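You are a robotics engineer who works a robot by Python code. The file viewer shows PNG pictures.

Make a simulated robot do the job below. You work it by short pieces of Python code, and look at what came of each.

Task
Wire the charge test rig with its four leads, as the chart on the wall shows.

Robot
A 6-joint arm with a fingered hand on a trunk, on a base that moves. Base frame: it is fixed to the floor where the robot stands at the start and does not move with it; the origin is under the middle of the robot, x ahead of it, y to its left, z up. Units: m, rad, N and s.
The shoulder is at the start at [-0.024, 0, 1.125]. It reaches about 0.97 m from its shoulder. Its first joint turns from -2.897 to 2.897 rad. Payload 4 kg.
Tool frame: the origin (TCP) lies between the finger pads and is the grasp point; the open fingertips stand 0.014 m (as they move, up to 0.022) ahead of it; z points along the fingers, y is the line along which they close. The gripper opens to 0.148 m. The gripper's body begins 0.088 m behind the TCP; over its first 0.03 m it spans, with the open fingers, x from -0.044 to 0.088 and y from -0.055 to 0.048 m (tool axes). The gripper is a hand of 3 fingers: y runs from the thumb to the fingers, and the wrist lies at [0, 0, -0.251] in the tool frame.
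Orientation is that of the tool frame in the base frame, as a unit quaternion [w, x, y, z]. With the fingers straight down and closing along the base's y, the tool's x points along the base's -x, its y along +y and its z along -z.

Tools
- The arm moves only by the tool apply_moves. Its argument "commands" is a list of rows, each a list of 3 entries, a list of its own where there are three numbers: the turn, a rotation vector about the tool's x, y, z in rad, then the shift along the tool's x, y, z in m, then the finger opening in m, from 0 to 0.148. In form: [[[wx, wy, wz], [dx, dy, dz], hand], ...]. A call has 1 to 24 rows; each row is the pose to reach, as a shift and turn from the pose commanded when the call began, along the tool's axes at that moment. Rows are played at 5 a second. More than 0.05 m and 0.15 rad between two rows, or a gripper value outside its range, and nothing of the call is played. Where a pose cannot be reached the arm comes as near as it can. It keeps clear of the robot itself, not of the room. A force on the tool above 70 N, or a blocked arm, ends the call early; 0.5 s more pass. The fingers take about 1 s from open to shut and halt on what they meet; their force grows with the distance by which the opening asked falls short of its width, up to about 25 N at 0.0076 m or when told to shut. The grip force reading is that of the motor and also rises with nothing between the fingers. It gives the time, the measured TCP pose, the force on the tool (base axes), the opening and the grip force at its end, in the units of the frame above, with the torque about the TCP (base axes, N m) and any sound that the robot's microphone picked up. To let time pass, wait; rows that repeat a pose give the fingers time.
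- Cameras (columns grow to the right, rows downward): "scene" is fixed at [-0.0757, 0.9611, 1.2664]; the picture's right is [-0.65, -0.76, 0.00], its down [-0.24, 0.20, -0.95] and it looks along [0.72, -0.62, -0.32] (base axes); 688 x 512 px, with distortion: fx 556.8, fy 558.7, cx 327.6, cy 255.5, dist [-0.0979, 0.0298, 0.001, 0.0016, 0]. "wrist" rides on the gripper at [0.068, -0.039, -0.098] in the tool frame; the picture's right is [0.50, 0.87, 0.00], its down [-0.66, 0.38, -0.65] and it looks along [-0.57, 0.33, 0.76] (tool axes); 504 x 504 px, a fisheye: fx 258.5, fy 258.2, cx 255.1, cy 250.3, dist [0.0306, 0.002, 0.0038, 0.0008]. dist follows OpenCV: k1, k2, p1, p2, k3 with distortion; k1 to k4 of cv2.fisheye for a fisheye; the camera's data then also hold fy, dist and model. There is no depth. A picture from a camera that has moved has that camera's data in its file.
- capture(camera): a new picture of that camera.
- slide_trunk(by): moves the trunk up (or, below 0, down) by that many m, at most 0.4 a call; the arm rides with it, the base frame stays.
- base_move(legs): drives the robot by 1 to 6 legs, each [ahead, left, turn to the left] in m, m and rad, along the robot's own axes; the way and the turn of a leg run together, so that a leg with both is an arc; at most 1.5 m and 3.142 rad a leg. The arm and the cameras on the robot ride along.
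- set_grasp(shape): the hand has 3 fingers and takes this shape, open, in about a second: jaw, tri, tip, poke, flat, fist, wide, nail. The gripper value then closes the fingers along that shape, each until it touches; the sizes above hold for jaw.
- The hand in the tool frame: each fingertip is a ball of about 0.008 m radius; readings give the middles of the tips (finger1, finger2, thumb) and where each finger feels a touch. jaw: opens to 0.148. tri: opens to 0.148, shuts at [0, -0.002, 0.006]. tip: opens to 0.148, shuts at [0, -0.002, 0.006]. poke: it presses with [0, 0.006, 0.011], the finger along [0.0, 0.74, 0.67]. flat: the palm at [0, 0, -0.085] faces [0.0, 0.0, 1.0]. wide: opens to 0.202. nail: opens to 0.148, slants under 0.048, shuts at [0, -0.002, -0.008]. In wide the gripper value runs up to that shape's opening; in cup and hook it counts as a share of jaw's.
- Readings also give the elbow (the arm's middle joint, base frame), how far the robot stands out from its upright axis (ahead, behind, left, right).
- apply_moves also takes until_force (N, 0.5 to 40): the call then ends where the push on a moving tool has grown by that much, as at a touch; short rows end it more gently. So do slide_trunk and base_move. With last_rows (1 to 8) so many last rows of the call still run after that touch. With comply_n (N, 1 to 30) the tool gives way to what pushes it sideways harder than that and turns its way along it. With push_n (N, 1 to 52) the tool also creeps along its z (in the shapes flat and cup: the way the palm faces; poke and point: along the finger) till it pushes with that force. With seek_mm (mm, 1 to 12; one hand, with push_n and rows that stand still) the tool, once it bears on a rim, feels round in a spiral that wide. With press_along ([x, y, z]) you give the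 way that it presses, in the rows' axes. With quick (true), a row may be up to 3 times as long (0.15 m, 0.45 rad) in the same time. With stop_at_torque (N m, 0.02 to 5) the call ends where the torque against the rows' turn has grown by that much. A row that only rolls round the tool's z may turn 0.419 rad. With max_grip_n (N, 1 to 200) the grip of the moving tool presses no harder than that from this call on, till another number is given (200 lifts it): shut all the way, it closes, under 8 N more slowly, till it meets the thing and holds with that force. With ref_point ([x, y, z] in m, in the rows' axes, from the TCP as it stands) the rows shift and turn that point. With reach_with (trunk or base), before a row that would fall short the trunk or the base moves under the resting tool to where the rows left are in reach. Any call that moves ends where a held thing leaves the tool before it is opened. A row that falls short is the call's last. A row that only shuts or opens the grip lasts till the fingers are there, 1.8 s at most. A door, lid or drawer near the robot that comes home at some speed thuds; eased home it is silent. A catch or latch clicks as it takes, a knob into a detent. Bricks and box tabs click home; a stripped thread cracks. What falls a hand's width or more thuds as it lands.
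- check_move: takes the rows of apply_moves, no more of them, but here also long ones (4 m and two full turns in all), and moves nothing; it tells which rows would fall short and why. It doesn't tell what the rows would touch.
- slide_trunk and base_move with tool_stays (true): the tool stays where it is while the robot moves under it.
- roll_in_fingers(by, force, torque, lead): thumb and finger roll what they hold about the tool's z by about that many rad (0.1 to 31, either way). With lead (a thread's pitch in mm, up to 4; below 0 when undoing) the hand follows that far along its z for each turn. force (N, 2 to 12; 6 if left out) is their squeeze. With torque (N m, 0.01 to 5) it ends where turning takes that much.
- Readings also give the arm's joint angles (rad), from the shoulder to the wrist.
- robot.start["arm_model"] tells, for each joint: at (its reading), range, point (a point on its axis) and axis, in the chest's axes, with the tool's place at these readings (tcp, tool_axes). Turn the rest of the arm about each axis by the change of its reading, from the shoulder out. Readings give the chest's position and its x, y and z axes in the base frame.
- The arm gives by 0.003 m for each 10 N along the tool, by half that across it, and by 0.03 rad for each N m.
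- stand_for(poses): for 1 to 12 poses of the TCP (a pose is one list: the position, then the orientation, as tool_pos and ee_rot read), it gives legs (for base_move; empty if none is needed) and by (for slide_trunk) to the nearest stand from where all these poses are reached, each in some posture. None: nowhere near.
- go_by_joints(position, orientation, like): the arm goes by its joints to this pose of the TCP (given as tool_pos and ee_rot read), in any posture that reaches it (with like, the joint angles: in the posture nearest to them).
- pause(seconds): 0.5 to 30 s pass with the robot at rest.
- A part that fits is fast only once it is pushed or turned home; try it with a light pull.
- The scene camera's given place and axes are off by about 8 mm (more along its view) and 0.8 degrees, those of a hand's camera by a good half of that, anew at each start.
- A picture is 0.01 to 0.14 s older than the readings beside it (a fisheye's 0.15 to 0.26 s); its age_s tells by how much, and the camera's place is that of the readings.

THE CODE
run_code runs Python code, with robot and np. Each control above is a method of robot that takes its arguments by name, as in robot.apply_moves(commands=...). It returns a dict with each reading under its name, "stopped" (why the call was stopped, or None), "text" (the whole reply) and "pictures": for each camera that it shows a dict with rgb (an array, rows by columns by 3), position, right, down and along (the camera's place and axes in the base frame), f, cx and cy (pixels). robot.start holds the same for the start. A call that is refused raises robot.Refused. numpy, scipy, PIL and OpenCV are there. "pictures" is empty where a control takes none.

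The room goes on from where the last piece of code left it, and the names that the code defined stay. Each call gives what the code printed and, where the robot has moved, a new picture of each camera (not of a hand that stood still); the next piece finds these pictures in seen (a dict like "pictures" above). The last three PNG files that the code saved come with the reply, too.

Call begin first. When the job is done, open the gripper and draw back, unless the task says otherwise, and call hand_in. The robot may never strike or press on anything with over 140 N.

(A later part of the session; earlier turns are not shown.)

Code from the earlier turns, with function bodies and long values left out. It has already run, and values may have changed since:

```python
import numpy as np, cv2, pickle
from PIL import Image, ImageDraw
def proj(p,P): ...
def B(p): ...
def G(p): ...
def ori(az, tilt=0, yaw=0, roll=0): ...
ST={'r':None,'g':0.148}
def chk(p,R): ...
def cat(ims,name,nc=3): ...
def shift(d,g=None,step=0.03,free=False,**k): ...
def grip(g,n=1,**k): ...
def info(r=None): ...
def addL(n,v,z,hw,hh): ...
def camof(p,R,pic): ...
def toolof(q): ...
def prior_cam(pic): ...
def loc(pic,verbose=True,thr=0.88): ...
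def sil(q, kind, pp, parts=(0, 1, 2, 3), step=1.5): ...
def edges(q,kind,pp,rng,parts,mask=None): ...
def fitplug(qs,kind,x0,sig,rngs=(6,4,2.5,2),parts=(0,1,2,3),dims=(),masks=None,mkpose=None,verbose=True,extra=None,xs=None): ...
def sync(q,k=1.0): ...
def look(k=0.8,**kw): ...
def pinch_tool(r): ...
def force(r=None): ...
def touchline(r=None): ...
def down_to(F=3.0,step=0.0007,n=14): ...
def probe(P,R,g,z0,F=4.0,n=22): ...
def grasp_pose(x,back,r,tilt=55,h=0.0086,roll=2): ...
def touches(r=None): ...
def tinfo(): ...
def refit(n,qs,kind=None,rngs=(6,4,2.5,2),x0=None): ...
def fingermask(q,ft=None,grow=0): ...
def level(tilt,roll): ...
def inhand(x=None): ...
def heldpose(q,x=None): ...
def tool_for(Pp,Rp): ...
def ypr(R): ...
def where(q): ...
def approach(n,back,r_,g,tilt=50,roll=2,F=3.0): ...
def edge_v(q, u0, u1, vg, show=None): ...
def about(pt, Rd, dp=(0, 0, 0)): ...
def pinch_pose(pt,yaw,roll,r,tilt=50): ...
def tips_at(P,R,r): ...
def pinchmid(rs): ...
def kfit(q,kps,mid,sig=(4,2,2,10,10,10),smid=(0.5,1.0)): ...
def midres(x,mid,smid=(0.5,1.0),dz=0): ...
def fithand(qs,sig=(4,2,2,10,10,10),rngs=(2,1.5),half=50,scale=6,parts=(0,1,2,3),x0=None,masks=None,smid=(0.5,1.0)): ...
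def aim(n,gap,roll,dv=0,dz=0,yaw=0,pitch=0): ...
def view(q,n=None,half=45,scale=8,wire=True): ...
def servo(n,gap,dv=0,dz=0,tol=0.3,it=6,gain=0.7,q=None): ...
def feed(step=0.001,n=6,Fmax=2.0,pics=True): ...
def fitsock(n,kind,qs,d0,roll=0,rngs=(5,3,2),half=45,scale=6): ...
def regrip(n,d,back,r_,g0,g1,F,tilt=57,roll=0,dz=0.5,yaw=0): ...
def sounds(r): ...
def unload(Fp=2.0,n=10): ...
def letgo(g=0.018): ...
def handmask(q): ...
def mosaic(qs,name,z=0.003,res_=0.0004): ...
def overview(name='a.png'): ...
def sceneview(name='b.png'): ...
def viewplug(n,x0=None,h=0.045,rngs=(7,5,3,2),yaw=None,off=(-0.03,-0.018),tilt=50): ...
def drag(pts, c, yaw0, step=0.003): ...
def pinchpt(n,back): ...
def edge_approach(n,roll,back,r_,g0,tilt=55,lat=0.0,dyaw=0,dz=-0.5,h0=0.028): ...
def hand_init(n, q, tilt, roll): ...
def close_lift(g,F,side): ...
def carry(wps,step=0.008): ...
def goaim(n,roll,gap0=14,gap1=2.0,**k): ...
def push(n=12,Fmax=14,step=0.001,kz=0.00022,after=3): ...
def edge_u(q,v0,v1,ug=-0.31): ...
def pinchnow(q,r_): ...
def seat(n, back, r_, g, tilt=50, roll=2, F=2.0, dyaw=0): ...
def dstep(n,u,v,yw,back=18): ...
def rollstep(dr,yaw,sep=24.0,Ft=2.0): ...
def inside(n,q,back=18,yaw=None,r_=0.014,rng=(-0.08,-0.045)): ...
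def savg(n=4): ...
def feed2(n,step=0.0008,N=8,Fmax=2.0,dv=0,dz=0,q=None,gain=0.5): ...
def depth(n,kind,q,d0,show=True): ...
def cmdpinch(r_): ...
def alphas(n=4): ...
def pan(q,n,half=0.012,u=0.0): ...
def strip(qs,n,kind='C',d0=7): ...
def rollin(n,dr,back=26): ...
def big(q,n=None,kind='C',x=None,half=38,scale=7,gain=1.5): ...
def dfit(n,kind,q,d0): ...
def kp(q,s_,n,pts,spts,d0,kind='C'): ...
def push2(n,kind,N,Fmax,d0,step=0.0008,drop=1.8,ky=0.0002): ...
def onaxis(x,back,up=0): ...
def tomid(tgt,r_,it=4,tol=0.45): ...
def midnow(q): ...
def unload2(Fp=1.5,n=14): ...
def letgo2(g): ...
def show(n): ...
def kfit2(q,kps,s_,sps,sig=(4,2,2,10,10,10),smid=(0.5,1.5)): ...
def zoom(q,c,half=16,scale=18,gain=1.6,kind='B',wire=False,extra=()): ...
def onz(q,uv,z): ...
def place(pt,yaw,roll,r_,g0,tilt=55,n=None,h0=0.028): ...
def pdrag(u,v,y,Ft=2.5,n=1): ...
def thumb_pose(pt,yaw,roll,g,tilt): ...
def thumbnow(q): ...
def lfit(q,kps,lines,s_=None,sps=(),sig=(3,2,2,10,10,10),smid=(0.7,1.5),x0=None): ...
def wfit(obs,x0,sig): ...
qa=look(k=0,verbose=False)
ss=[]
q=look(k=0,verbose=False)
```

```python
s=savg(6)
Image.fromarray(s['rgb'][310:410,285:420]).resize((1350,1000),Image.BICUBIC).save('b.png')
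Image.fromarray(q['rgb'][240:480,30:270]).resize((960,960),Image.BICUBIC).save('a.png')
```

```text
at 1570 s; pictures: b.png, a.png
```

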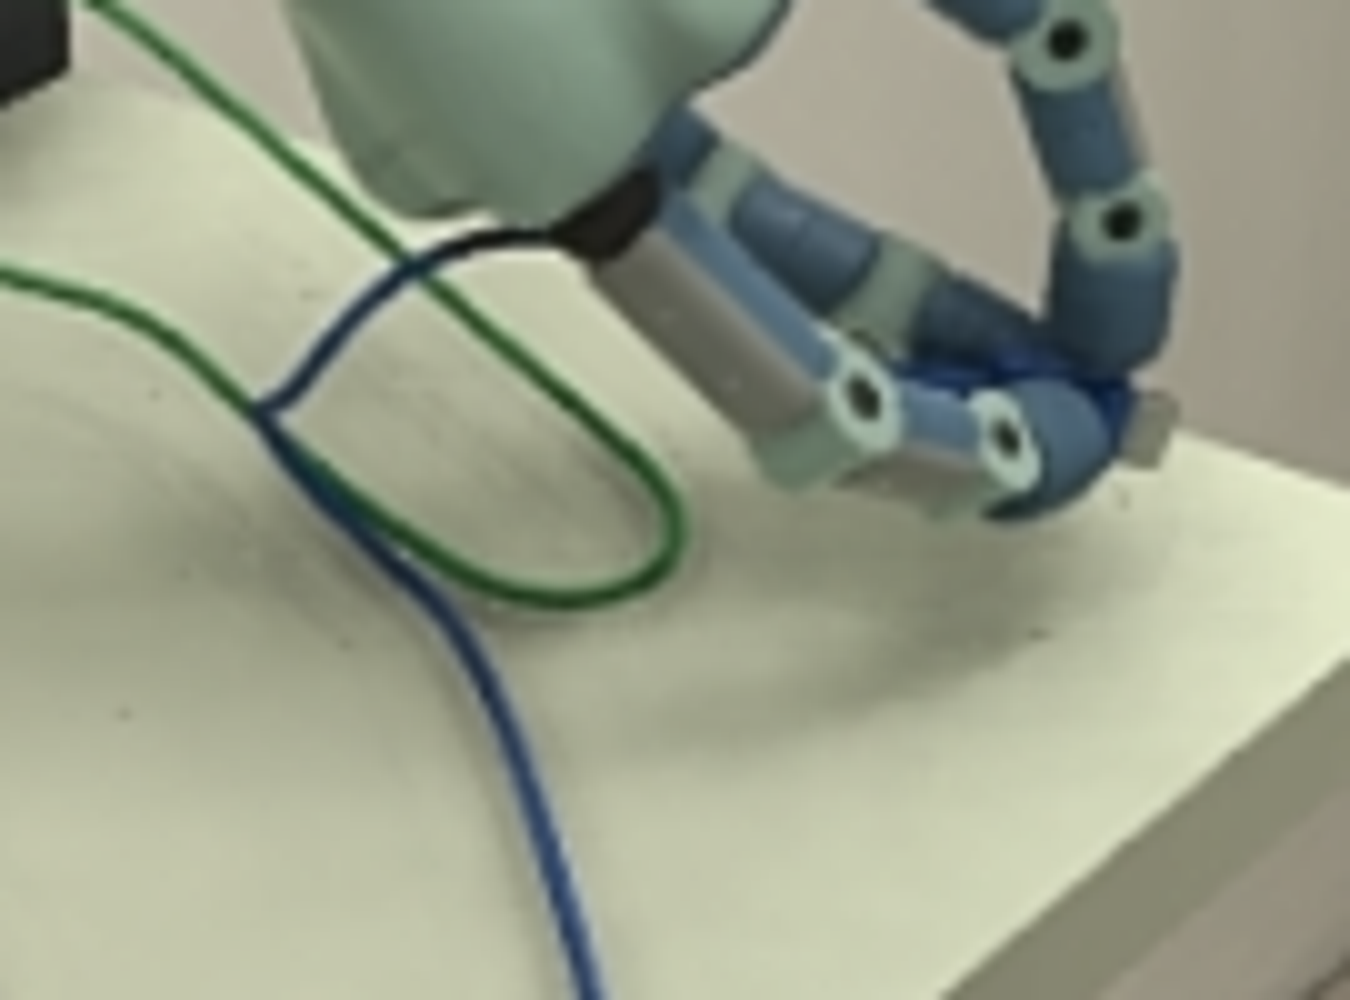

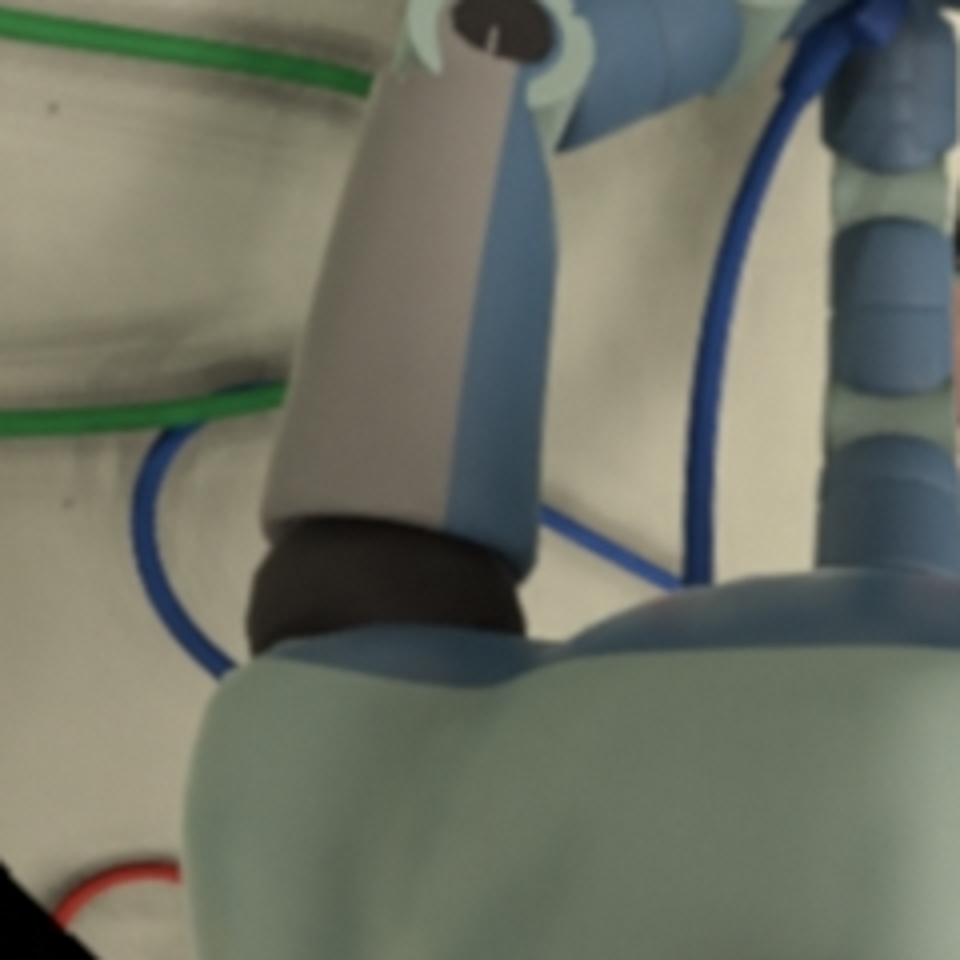

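```python
ss=[]
wps=[((-0.235,-0.125,0.075),ori(30,45,-105,-10)),((-0.18,-0.10,0.12),ori(30,48,-65,-20)),((-0.11,-0.08,0.16),ori(30,50,-30,-25)),((-0.08,-0.08,0.17),ori(30,55,-25,-45))]
for P,R in wps: print(chk(B(P),R).split('\n')[0])
for wp in wps:
    ok=carry([wp])
    s=savg(1); ss.append(np.array(Image.fromarray(s['rgb'][270:470,170:440]).resize((675,500),Image.BICUBIC)))
    if not ok: break
q=look(k=0.5,verbose=False); tinfo(); print(np.round(ST['r']['joint angles'],2))
cat(ss,'b.png',2)
```

```text
every row is in reach
every row is in reach
every row is in reach
every row is in reach
carry (-0.235, -0.125, 0.075) F [ 0.6 -0.2 -0.5] ff 2.9 [10.7 12.5 10.7] [1, 1, 1]
carry (-0.18, -0.1, 0.12) F [0.6 0.1 0. ] ff 2.8 [10.7 12.5 10.7] [1, 1, 1]
carry (-0.11, -0.08, 0.16) F [-0.2  0.   0. ] ff 2.7 [10.7 12.5 10.7] [1, 1, 1]
carry (-0.08, -0.08, 0.17) F [-0.2  0.   2.2] ff 2.5 [10.7 12.5 10.7] [1, 1, 1]
   tips [[-67.8, -81.2, 175.7], [-83.6, -93.2, 172.8], [-77.3, -80.3, 159.2]] contacts (rig axes, from tip) [[-3.7, -4.6, -5.9], [1.8, 4.8, -4.1], [-1.4, -3.2, 3.5]]
[-0.26  0.72  0.    1.91  1.35 -1.04 -0.3 ]
at 1582 s; pictures: scene, wrist, b.png
```

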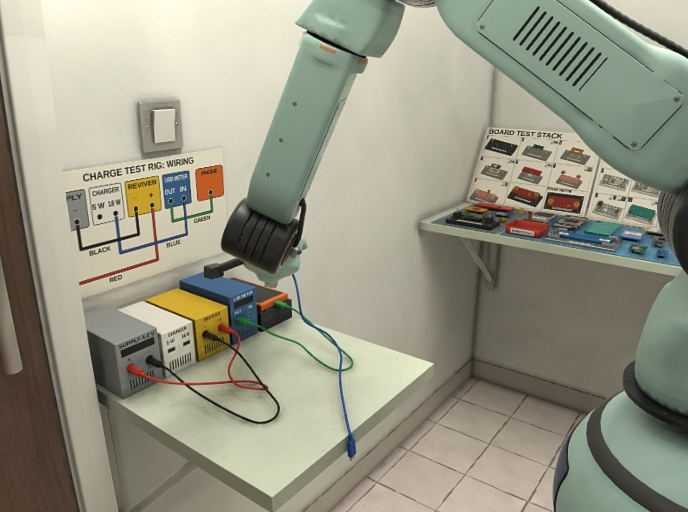

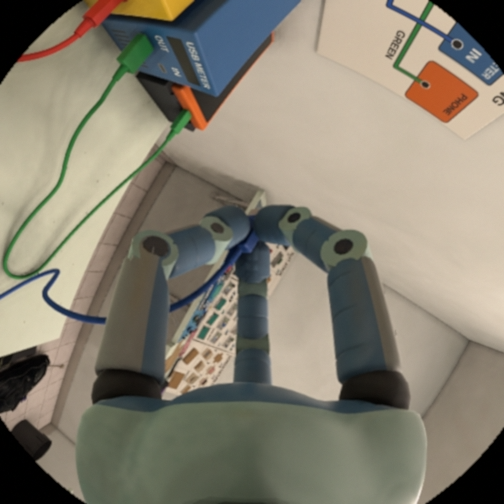

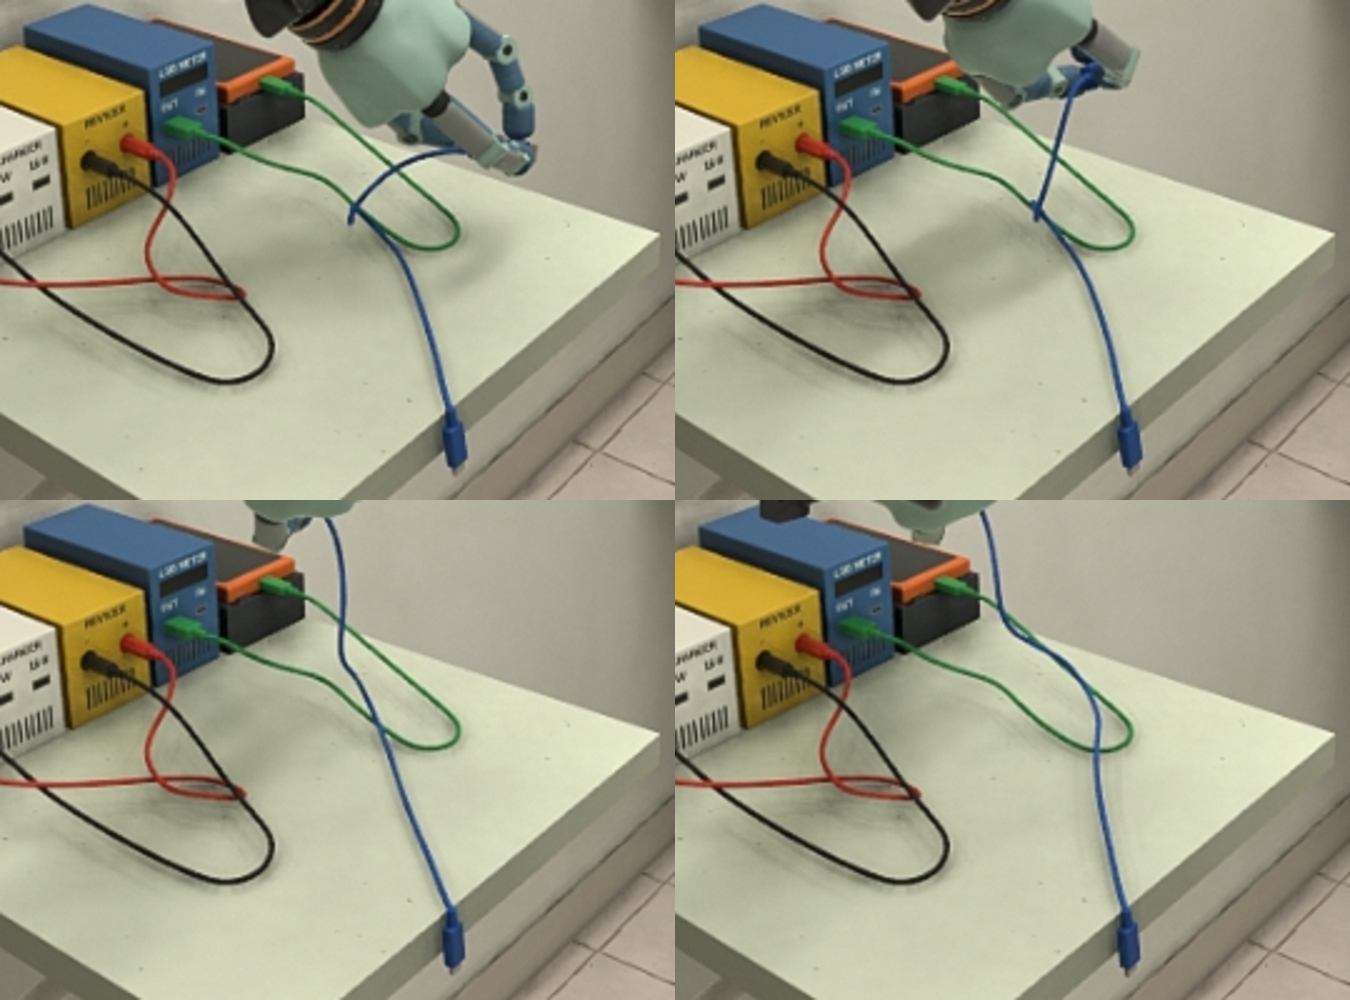

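```python
print(G(np.array(q['position']))*1000, force())
ss=[]
wps=[((-0.08,-0.08,0.175),ori(30,55,-25,-10)),((-0.08,-0.08,0.175),ori(30,55,-25,20)),((-0.08,-0.08,0.175),ori(30,55,-25,48))]
for P,R in wps: print(chk(B(P),R).split('\n')[0])
for wp in wps:
    ok=carry([wp]); print(np.round(ST['r']['joint angles'],2))
    s=savg(1); ss.append(np.array(Image.fromarray(s['rgb'][270:470,170:440]).resize((540,400),Image.BICUBIC)))
    if not ok: break
q=look(k=0.5,verbose=False); tinfo()
cat(ss,'b.png',3)
```

```text
[-84.5247  54.3753 187.3164] [-0.1959  0.0401  2.2   ]
every row is in reach
every row is in reach
every row is in reach
carry (-0.08, -0.08, 0.175) F [ 0.8 -0.7 -0.1] ff 3.4 [10.7 12.5 10.7] [1, 1, 1]
[-0.13  0.56  0.    2.09  0.97 -0.7   0.41]
carry (-0.08, -0.08, 0.175) F [-0.3  0.8  0.2] ff 2.7 [10.7 12.5 10.7] [1, 1, 1]
[ 0.04  0.52  0.    2.2   0.2  -0.67  1.4 ]
carry (-0.08, -0.08, 0.175) F [ 0.8 -0.4 -0.1] ff 2.7 [10.2 12.3 10.5] [1, 1, 1]
[ 0.18  0.61  0.    2.24 -0.26 -0.98  2.06]
   tips [[-72.1, -88.4, 178.0], [-78.5, -83.7, 160.8], [-72.3, -70.8, 176.2]] contacts (rig axes, from tip) [[0.5, 5.1, -4.8], [1.5, 5.1, 4.4], [-1.5, -3.8, -5.0]]
at 1590 s; pictures: scene, wrist, b.png
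```

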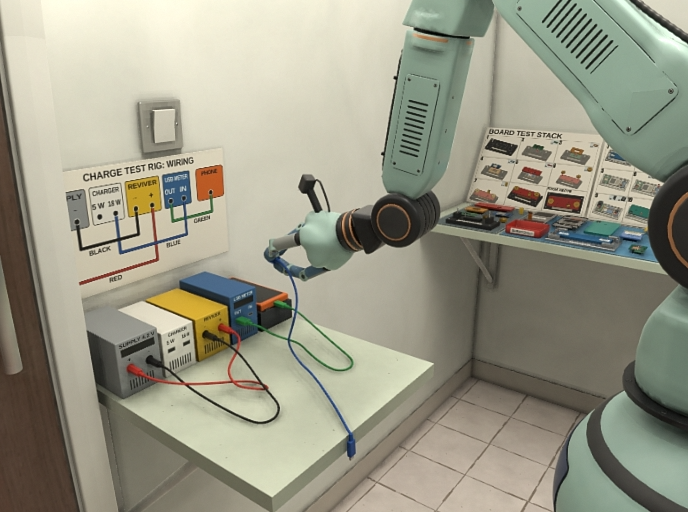

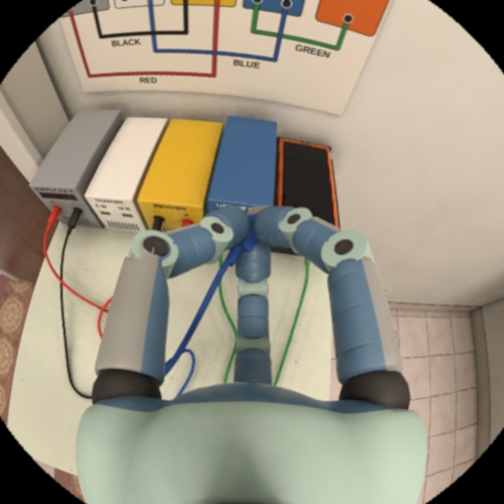

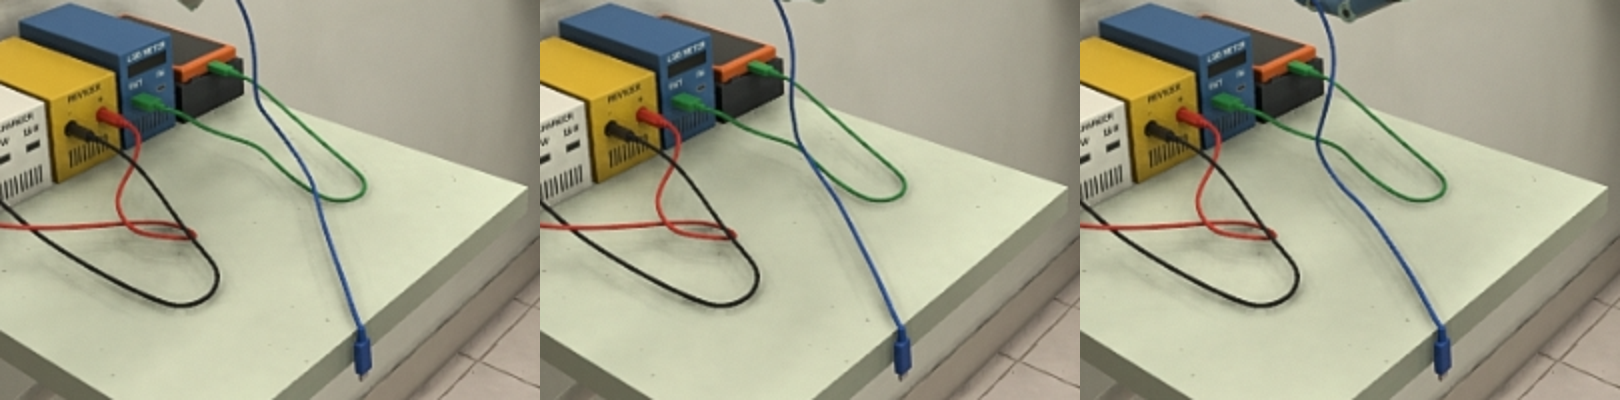

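```python
ss=[]
wps=[((-0.13,-0.11,0.15),ori(30,55,-50,48)),((-0.19,-0.13,0.11),ori(30,52,-85,45)),((-0.235,-0.135,0.075),ori(30,50,-115,40)),((-0.255,-0.138,0.055),ori(30,48,-132,32))]
for P,R in wps: print(chk(B(P),R).split('\n')[0])
for wp in wps:
    ok=carry([wp]); print(np.round(ST['r']['joint angles'],2))
    s=savg(1); ss.append(np.array(Image.fromarray(s['rgb'][270:470,170:440]).resize((675,500),Image.BICUBIC)))
    if not ok: break
q=look(k=0.5,verbose=False); tinfo()
cat(ss,'b.png',2)
```

```text
every row is in reach
every row is in reach
every row is in reach
every row is in reach
carry (-0.13, -0.11, 0.15) F [ 0.5 -0.3 -0.1] ff 3.1 [ 9.5 12.3 10.5] [1, 1, 1]
[-0.    0.66  0.    2.34  0.39 -1.13  1.96]
carry (-0.19, -0.13, 0.11) F [-0.1  0.3 -0.9] ff 3.2 [ 9.3 12.3 10.5] [1, 1, 1]
[-0.22  0.76  0.    2.21  1.23 -1.11  1.86]
carry (-0.235, -0.135, 0.075) F [-0.2  0.9 -0.2] ff 2.8 [ 9.3 12.3 10.5] [1, 1, 1]
[-0.24  0.86  0.    1.96  1.85 -1.12  1.63]
carry (-0.255, -0.138, 0.055) F [ 0.4 -0.3  0.1] ff 2.9 [ 9.3 12.3 10.5] [1, 1, 1]
[-0.17  0.92  0.    1.79  2.18 -1.16  1.41]
   tips [[-263.6, -142.6, 57.4], [-259.7, -134.4, 42.9], [-246.5, -146.5, 53.8]] contacts (rig axes, from tip) [[4.5, -1.1, -6.1], [4.5, -3.9, 3.0], [-3.7, 4.4, -3.3]]
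at 1599 s; pictures: scene, wrist, b.png
```

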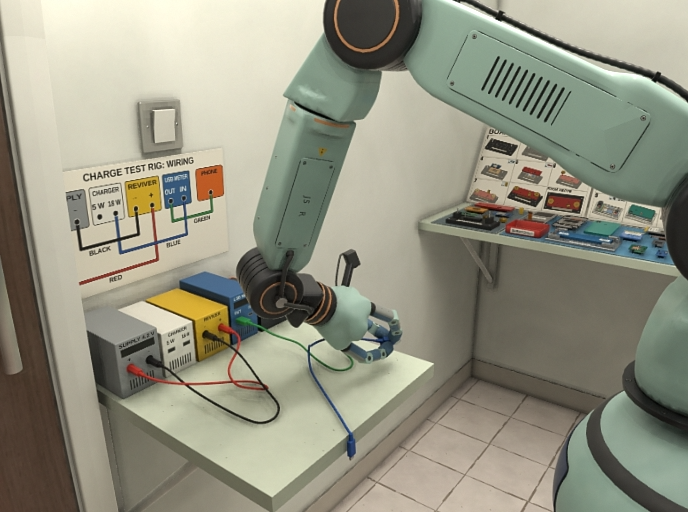

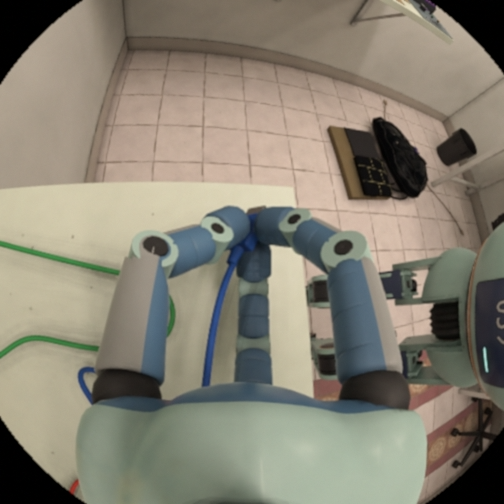

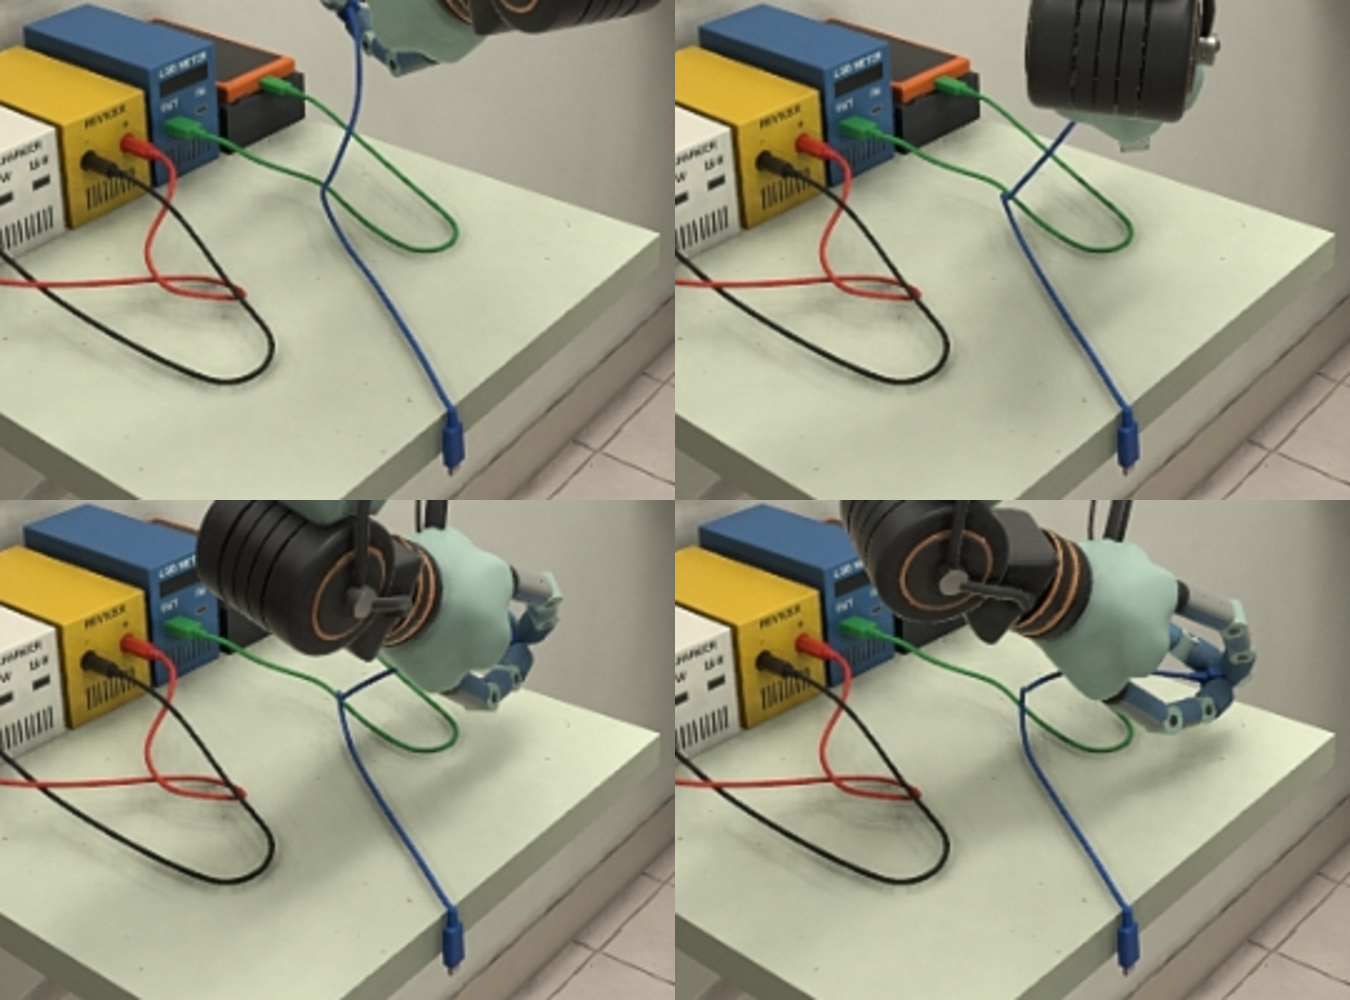

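```python
s=savg(5)
def curve_on_ray(q,uv,zs):
    return np.array([onz(q,uv,z) for z in zs])
im=Image.fromarray(s['rgb'][310:420,280:420]).resize((1260,990),Image.BICUBIC); d=ImageDraw.Draw(im)
for uv,col in [((95,369),'red'),((81,375),'yellow'),((90,398),'cyan'),((207,383),'magenta'),((215,320),'white')]:
    for z in (2,10,20,30,40,50,60,70):
        X=onz(q,uv,z); p_=(proj(s,B(X/1000))-[280,310]+0.5)*9
        d.ellipse([p_[0]-3,p_[1]-3,p_[0]+3,p_[1]+3],fill=col); d.text((p_[0]+5,p_[1]-5),str(z),fill=col)
    print(uv,[onz(q,uv,z)[:2].round(0).tolist() for z in (2,20,40,60)])
im.save('b.png')
Image.fromarray(q['rgb'][280:480,30:270]).resize((960,800),Image.BICUBIC).save('a.png')
```

```text
(95, 369) [[-153.0, -64.0], [-159.0, -68.0], [-166.0, -73.0], [-173.0, -77.0]]
(81, 375) [[-142.0, -60.0], [-149.0, -64.0], [-157.0, -69.0], [-166.0, -74.0]]
(90, 398) [[-146.0, -43.0], [-153.0, -49.0], [-161.0, -56.0], [-169.0, -63.0]]
(207, 383) [[-230.0, -50.0], [-228.0, -56.0], [-227.0, -62.0], [-226.0, -68.0]]
(215, 320) [[-239.0, -94.0], [-237.0, -95.0], [-235.0, -97.0], [-232.0, -98.0]]
at 1599 s; pictures: b.png, a.png
```

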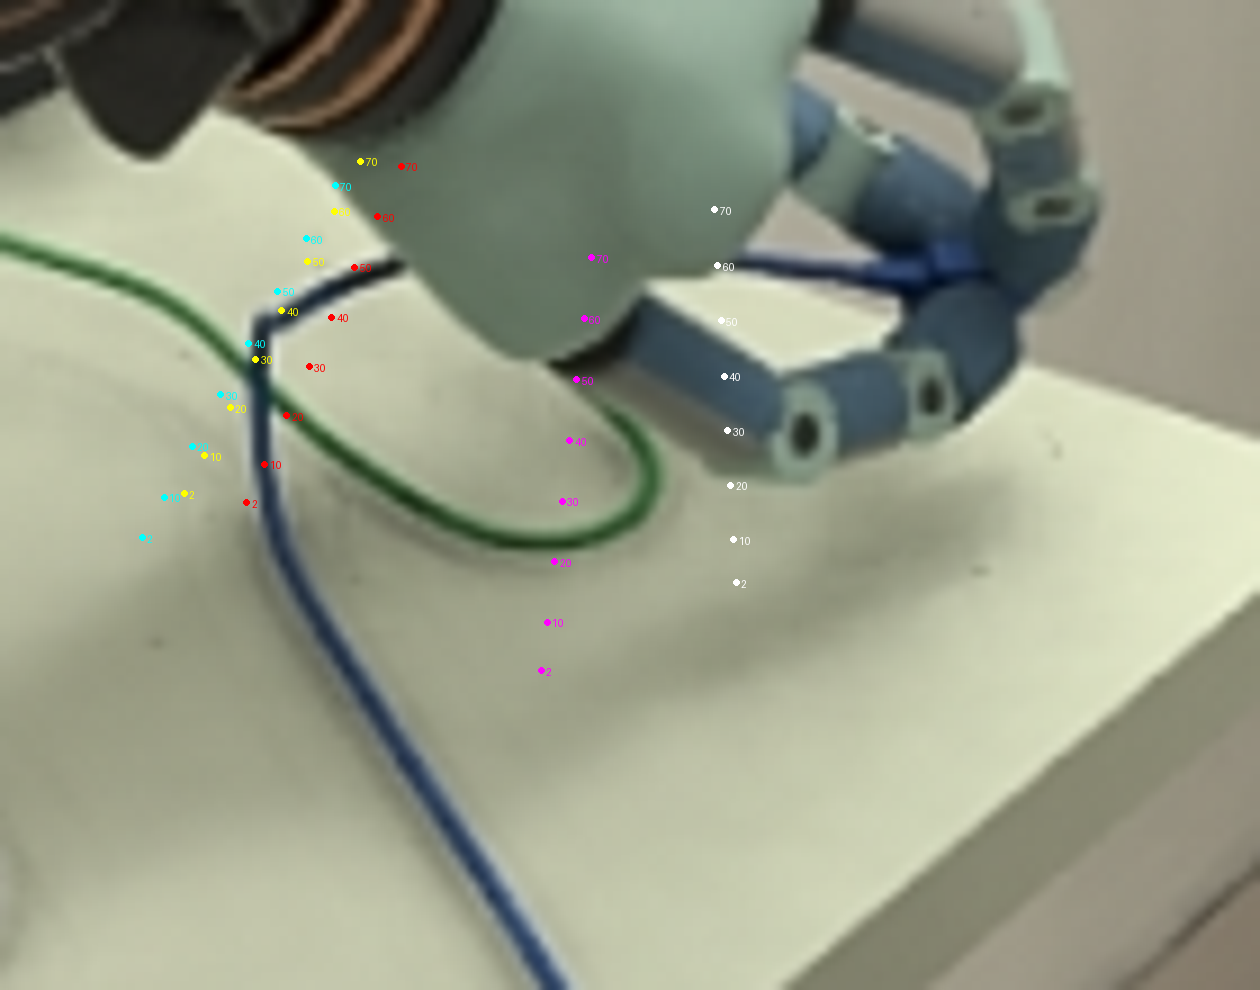

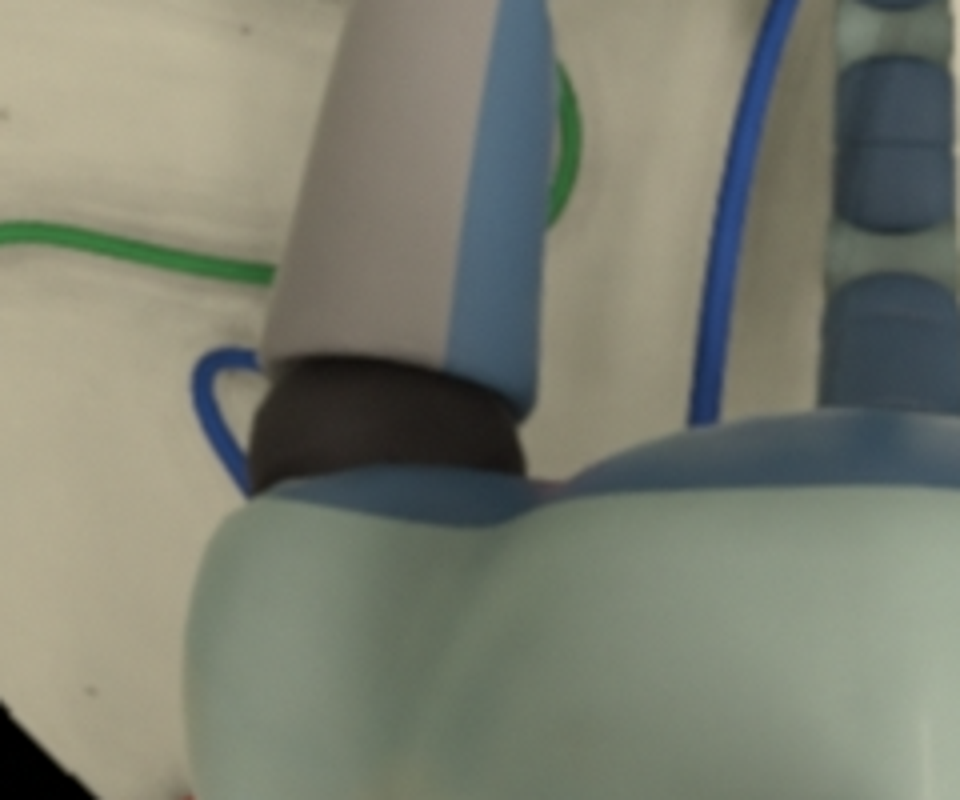

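```python
ss=[]
wps=[((-0.27,-0.20,0.055),ori(30,48,-120,45)),((-0.285,-0.262,0.045),ori(30,50,-108,55)),((-0.285,-0.265,0.035),ori(30,50,-120,55))]
for P,R in wps: print(chk(B(P),R).split('\n')[0])
for wp in wps[:2]:
    ok=carry([wp]); print(np.round(ST['r']['joint angles'],2))
    s=savg(1); ss.append(np.array(Image.fromarray(s['rgb'][290:470,230:500]).resize((810,540),Image.BICUBIC)))
    if not ok: break
q=look(k=0.5,verbose=False); tinfo()
cat(ss,'b.png',2)
```

```text
every row is in reach
every row is in reach
every row is in reach
carry (-0.27, -0.2, 0.055) F [-0.3 -0.1  0. ] ff 2.5 [ 9.3 12.3 10.5] [1, 1, 1]
[-0.11  0.9   0.    2.06  1.68 -1.1   1.87]
carry (-0.285, -0.262, 0.045) F [-0.1 -0.1 -0.3] ff 3.4 [ 9.3 12.3 10.5] [1, 1, 1]
[ 0.04  0.98  0.    2.22  1.18 -1.24  2.28]
   tips [[-290.2, -269.3, 44.8], [-284.3, -262.6, 30.2], [-272.7, -266.6, 47.2]] contacts (rig axes, from tip) [[6.3, -0.2, -3.6], [3.9, -0.5, 5.5], [-3.5, 1.9, -5.6]]
at 1604 s; pictures: scene, wrist, b.png
```

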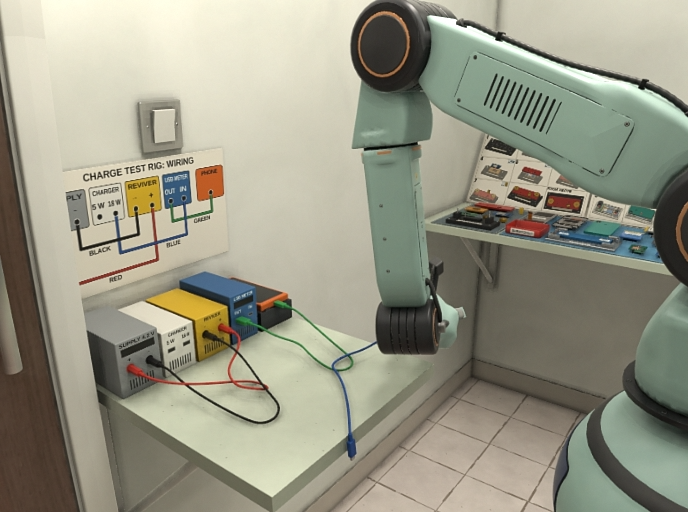

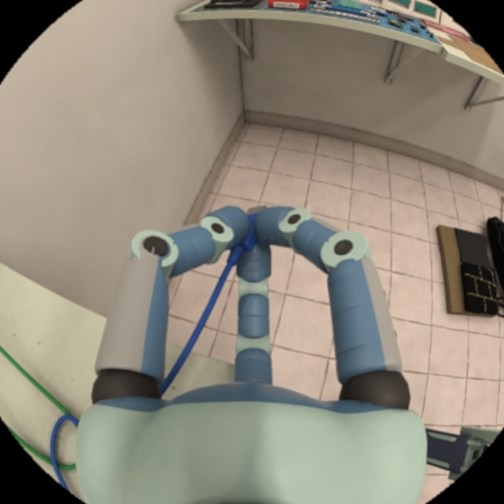

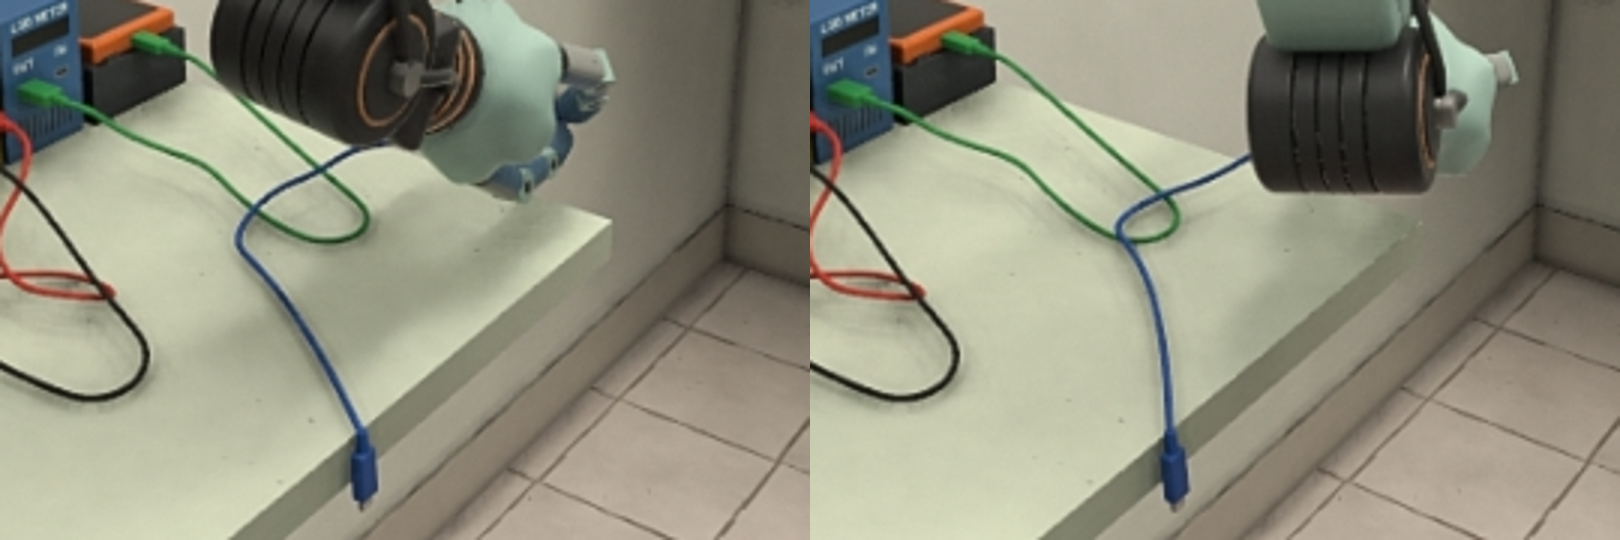

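```python
ss=[]
wps=[((-0.278,-0.22,0.052),ori(30,48,-116,40)),((-0.268,-0.18,0.042),ori(30,42,-124,25)),((-0.262,-0.155,0.03),ori(30,38,-130,14))]
for wp in wps:
    ok=carry([wp],step=0.006); print(np.round(ST['r']['joint angles'],2))
    s=savg(1); ss.append(np.array(Image.fromarray(s['rgb'][290:470,230:500]).resize((540,360),Image.BICUBIC)))
    if not ok: break
q=look(k=0,verbose=False); tinfo()
cat(ss,'b.png',3)
```

```text
carry (-0.278, -0.22, 0.052) F [-1.2 -0.5 -0.2] ff 2.8 [ 9.8 12.3 10.8] [1, 1, 1]
[-0.05  0.87  0.    2.12  1.57 -1.04  1.83]
carry (-0.268, -0.18, 0.042) F [ 0.7 -0.6 -0.7] ff 2.3 [ 9.8 11.5 10.8] [1, 1, 1]
[-0.06  0.83  0.    1.98  1.97 -0.91  1.35]
carry (-0.262, -0.155, 0.03) F [-0.6 -0.7  0.1] ff 2.7 [ 9.8 11.5 10.8] [1, 1, 1]
[-0.04  0.84  0.    1.85  2.29 -0.9   1.02]
   tips [[-268.5, -162.2, 32.5], [-266.5, -149.3, 20.0], [-252.1, -161.4, 24.8]] contacts (rig axes, from tip) [[4.8, 0.8, -7.1], [3.1, -3.6, 1.3], [-4.2, 3.2, -1.2]]
at 1609 s; pictures: scene, wrist, b.png
```

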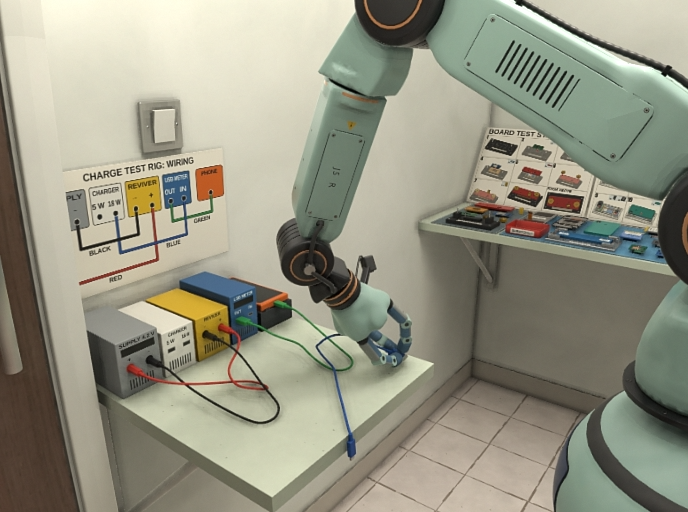

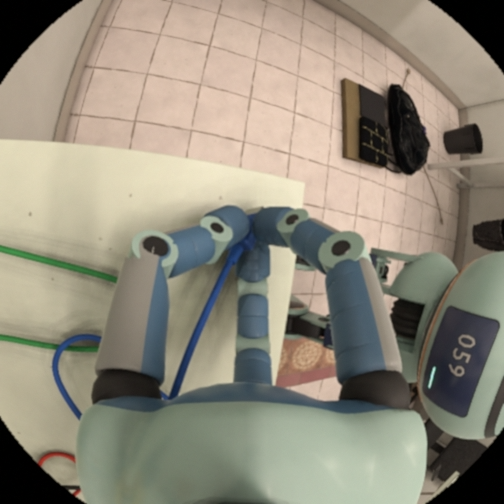

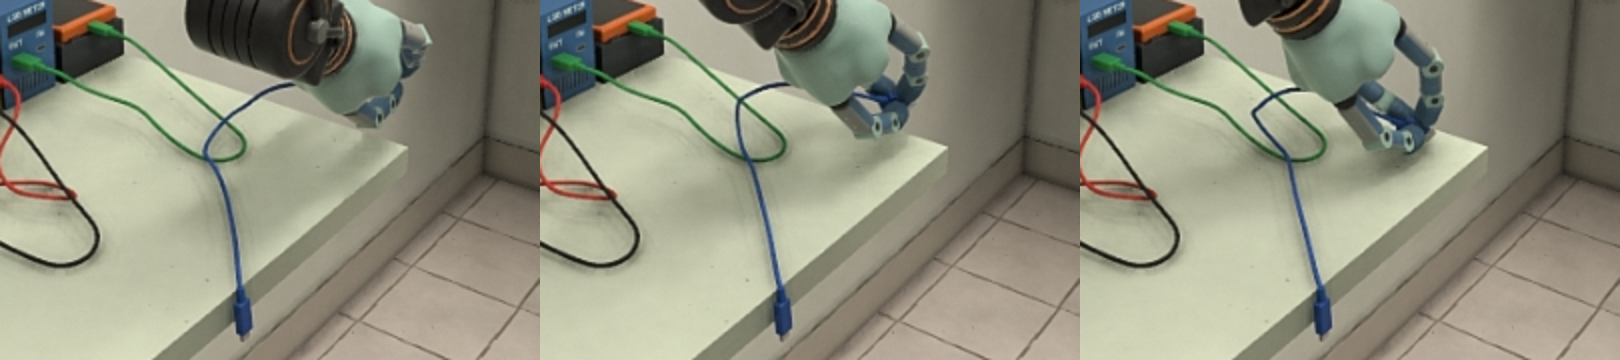

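```python
ss=[]
wps=[((-0.272,-0.20,0.06),ori(30,52,-120,0)),((-0.285,-0.255,0.06),ori(30,60,-110,-25)),((-0.285,-0.255,0.06),ori(30,60,-110,-45)),((-0.278,-0.21,0.06),ori(30,60,-118,-40))]
for P,R in wps: print(chk(B(P),R).split('\n')[0], (G(B(P)+R@[0.068,-0.039,-0.098])*1000).round(0),(G(B(P)+R@[0,0,-0.251])*1000).round(0))
for wp in wps:
    ok=carry([wp],step=0.008); print(np.round(ST['r']['joint angles'],2))
    s=savg(1); ss.append(np.array(Image.fromarray(s['rgb'][290:470,230:500]).resize((675,450),Image.BICUBIC)))
    if not ok: break
q=look(k=0,verbose=False); tinfo()
cat(ss,'b.png',2)
```

```text
every row is in reach [-187. -188.  151.] [-173.  -29.  215.]
every row is in reach [-172. -227.  107.] [-161.  -69.  174.]
every row is in reach [-162. -230.   71.] [-127.  -81.  149.]
every row is in reach [-154. -202.   80.] [-105.  -56.  156.]
carry (-0.272, -0.2, 0.06) F [0.2 0.4 0.8] ff 3.0 [ 9.8 11.5 10.8] [1, 1, 1]
[ 0.01  0.9   0.    1.74  2.29 -1.16  0.64]
carry (-0.285, -0.255, 0.06) F [ 0.1 -0.2 -0.3] ff 2.9 [ 8.1 11.5 10.8] [1, 1, 1]
[ 0.08  1.01  0.    1.64  2.2  -1.31  0.19]
carry (-0.285, -0.255, 0.06) F [ 0.6 -0.   0.1] ff 3.3 [ 8.1 11.5 10.8] [1, 1, 1]
[ 0.1   1.12  0.    1.46  2.28 -1.51 -0.2 ]
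carry (-0.278, -0.21, 0.06) F [-0.7 -0.4  0.4] ff 2.7 [ 9.1 11.5 10.8] [1, 1, 1]
[ 0.05  1.13  0.    1.38  2.43 -1.58 -0.11]
   tips [[-281.9, -218.9, 64.8], [-292.7, -206.6, 60.0], [-279.5, -213.6, 47.5]] contacts (rig axes, from tip) [[-3.1, 3.4, -6.4], [2.9, -2.4, -3.5], [-3.8, 2.8, 3.0]]
at 1617 s; pictures: scene, wrist, b.png
```

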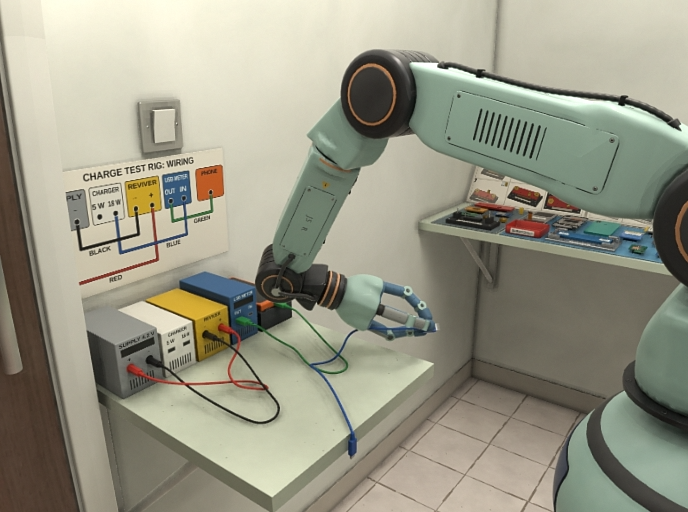

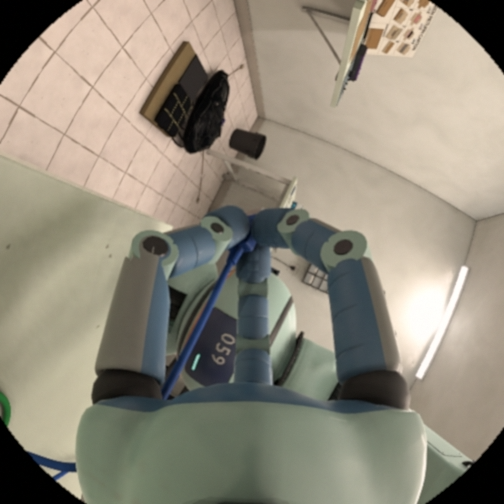

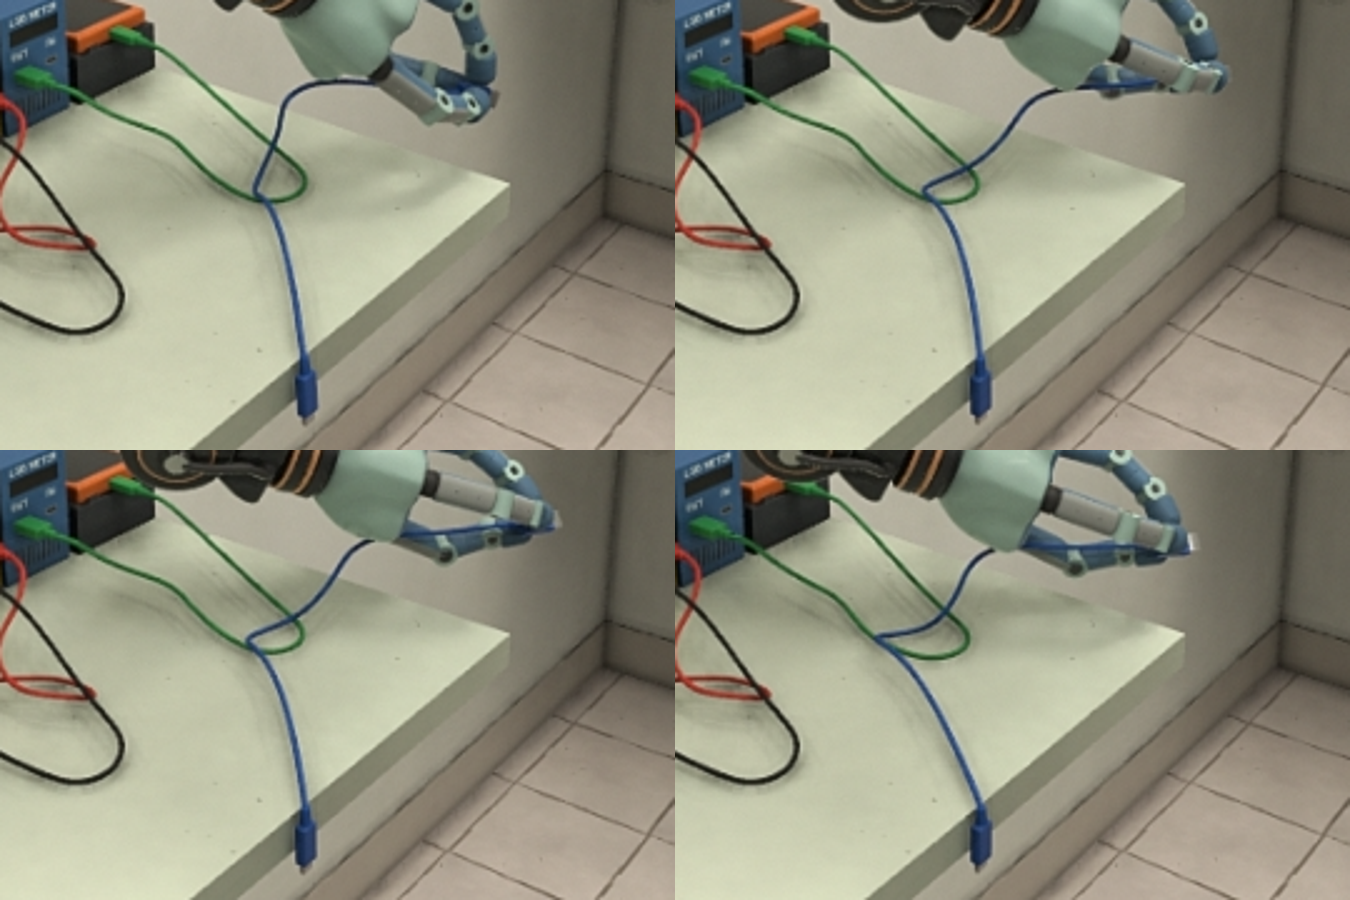

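```python
ss=[]
wps=[((-0.272,-0.185,0.048),ori(30,56,-122,-28)),((-0.268,-0.165,0.034),ori(30,52,-126,-15)),((-0.266,-0.158,0.026),ori(30,48,-128,-7))]
for wp in wps:
    ok=carry([wp],step=0.005)
    s=savg(1); ss.append(np.array(Image.fromarray(s['rgb'][290:470,230:500]).resize((675,450),Image.BICUBIC)))
    if not ok: break
q=look(k=0,verbose=False); tinfo()
cat(ss,'b.png',2)
```

```text
carry (-0.272, -0.185, 0.048) F [-0.7 -0.5 -0.8] ff 3.3 [ 9.1 12.6 10.8] [1, 1, 1]
carry (-0.268, -0.165, 0.034) F [ 1.  -0.1 -0.1] ff 3.2 [ 9.1 12.6 10.8] [1, 1, 1]
carry (-0.266, -0.158, 0.026) F [-0.4 -0.1 -0.1] ff 2.9 [ 8.7 13.2 10.8] [1, 1, 1]
   tips [[-271.7, -167.4, 29.1], [-276.1, -152.3, 18.9], [-259.5, -165.1, 17.2]] contacts (rig axes, from tip) [[2.3, 3.0, -6.0], [5.2, -4.0, 0.2], [-4.8, 3.6, 0.3]]
at 1622 s; pictures: scene, wrist, b.png
```

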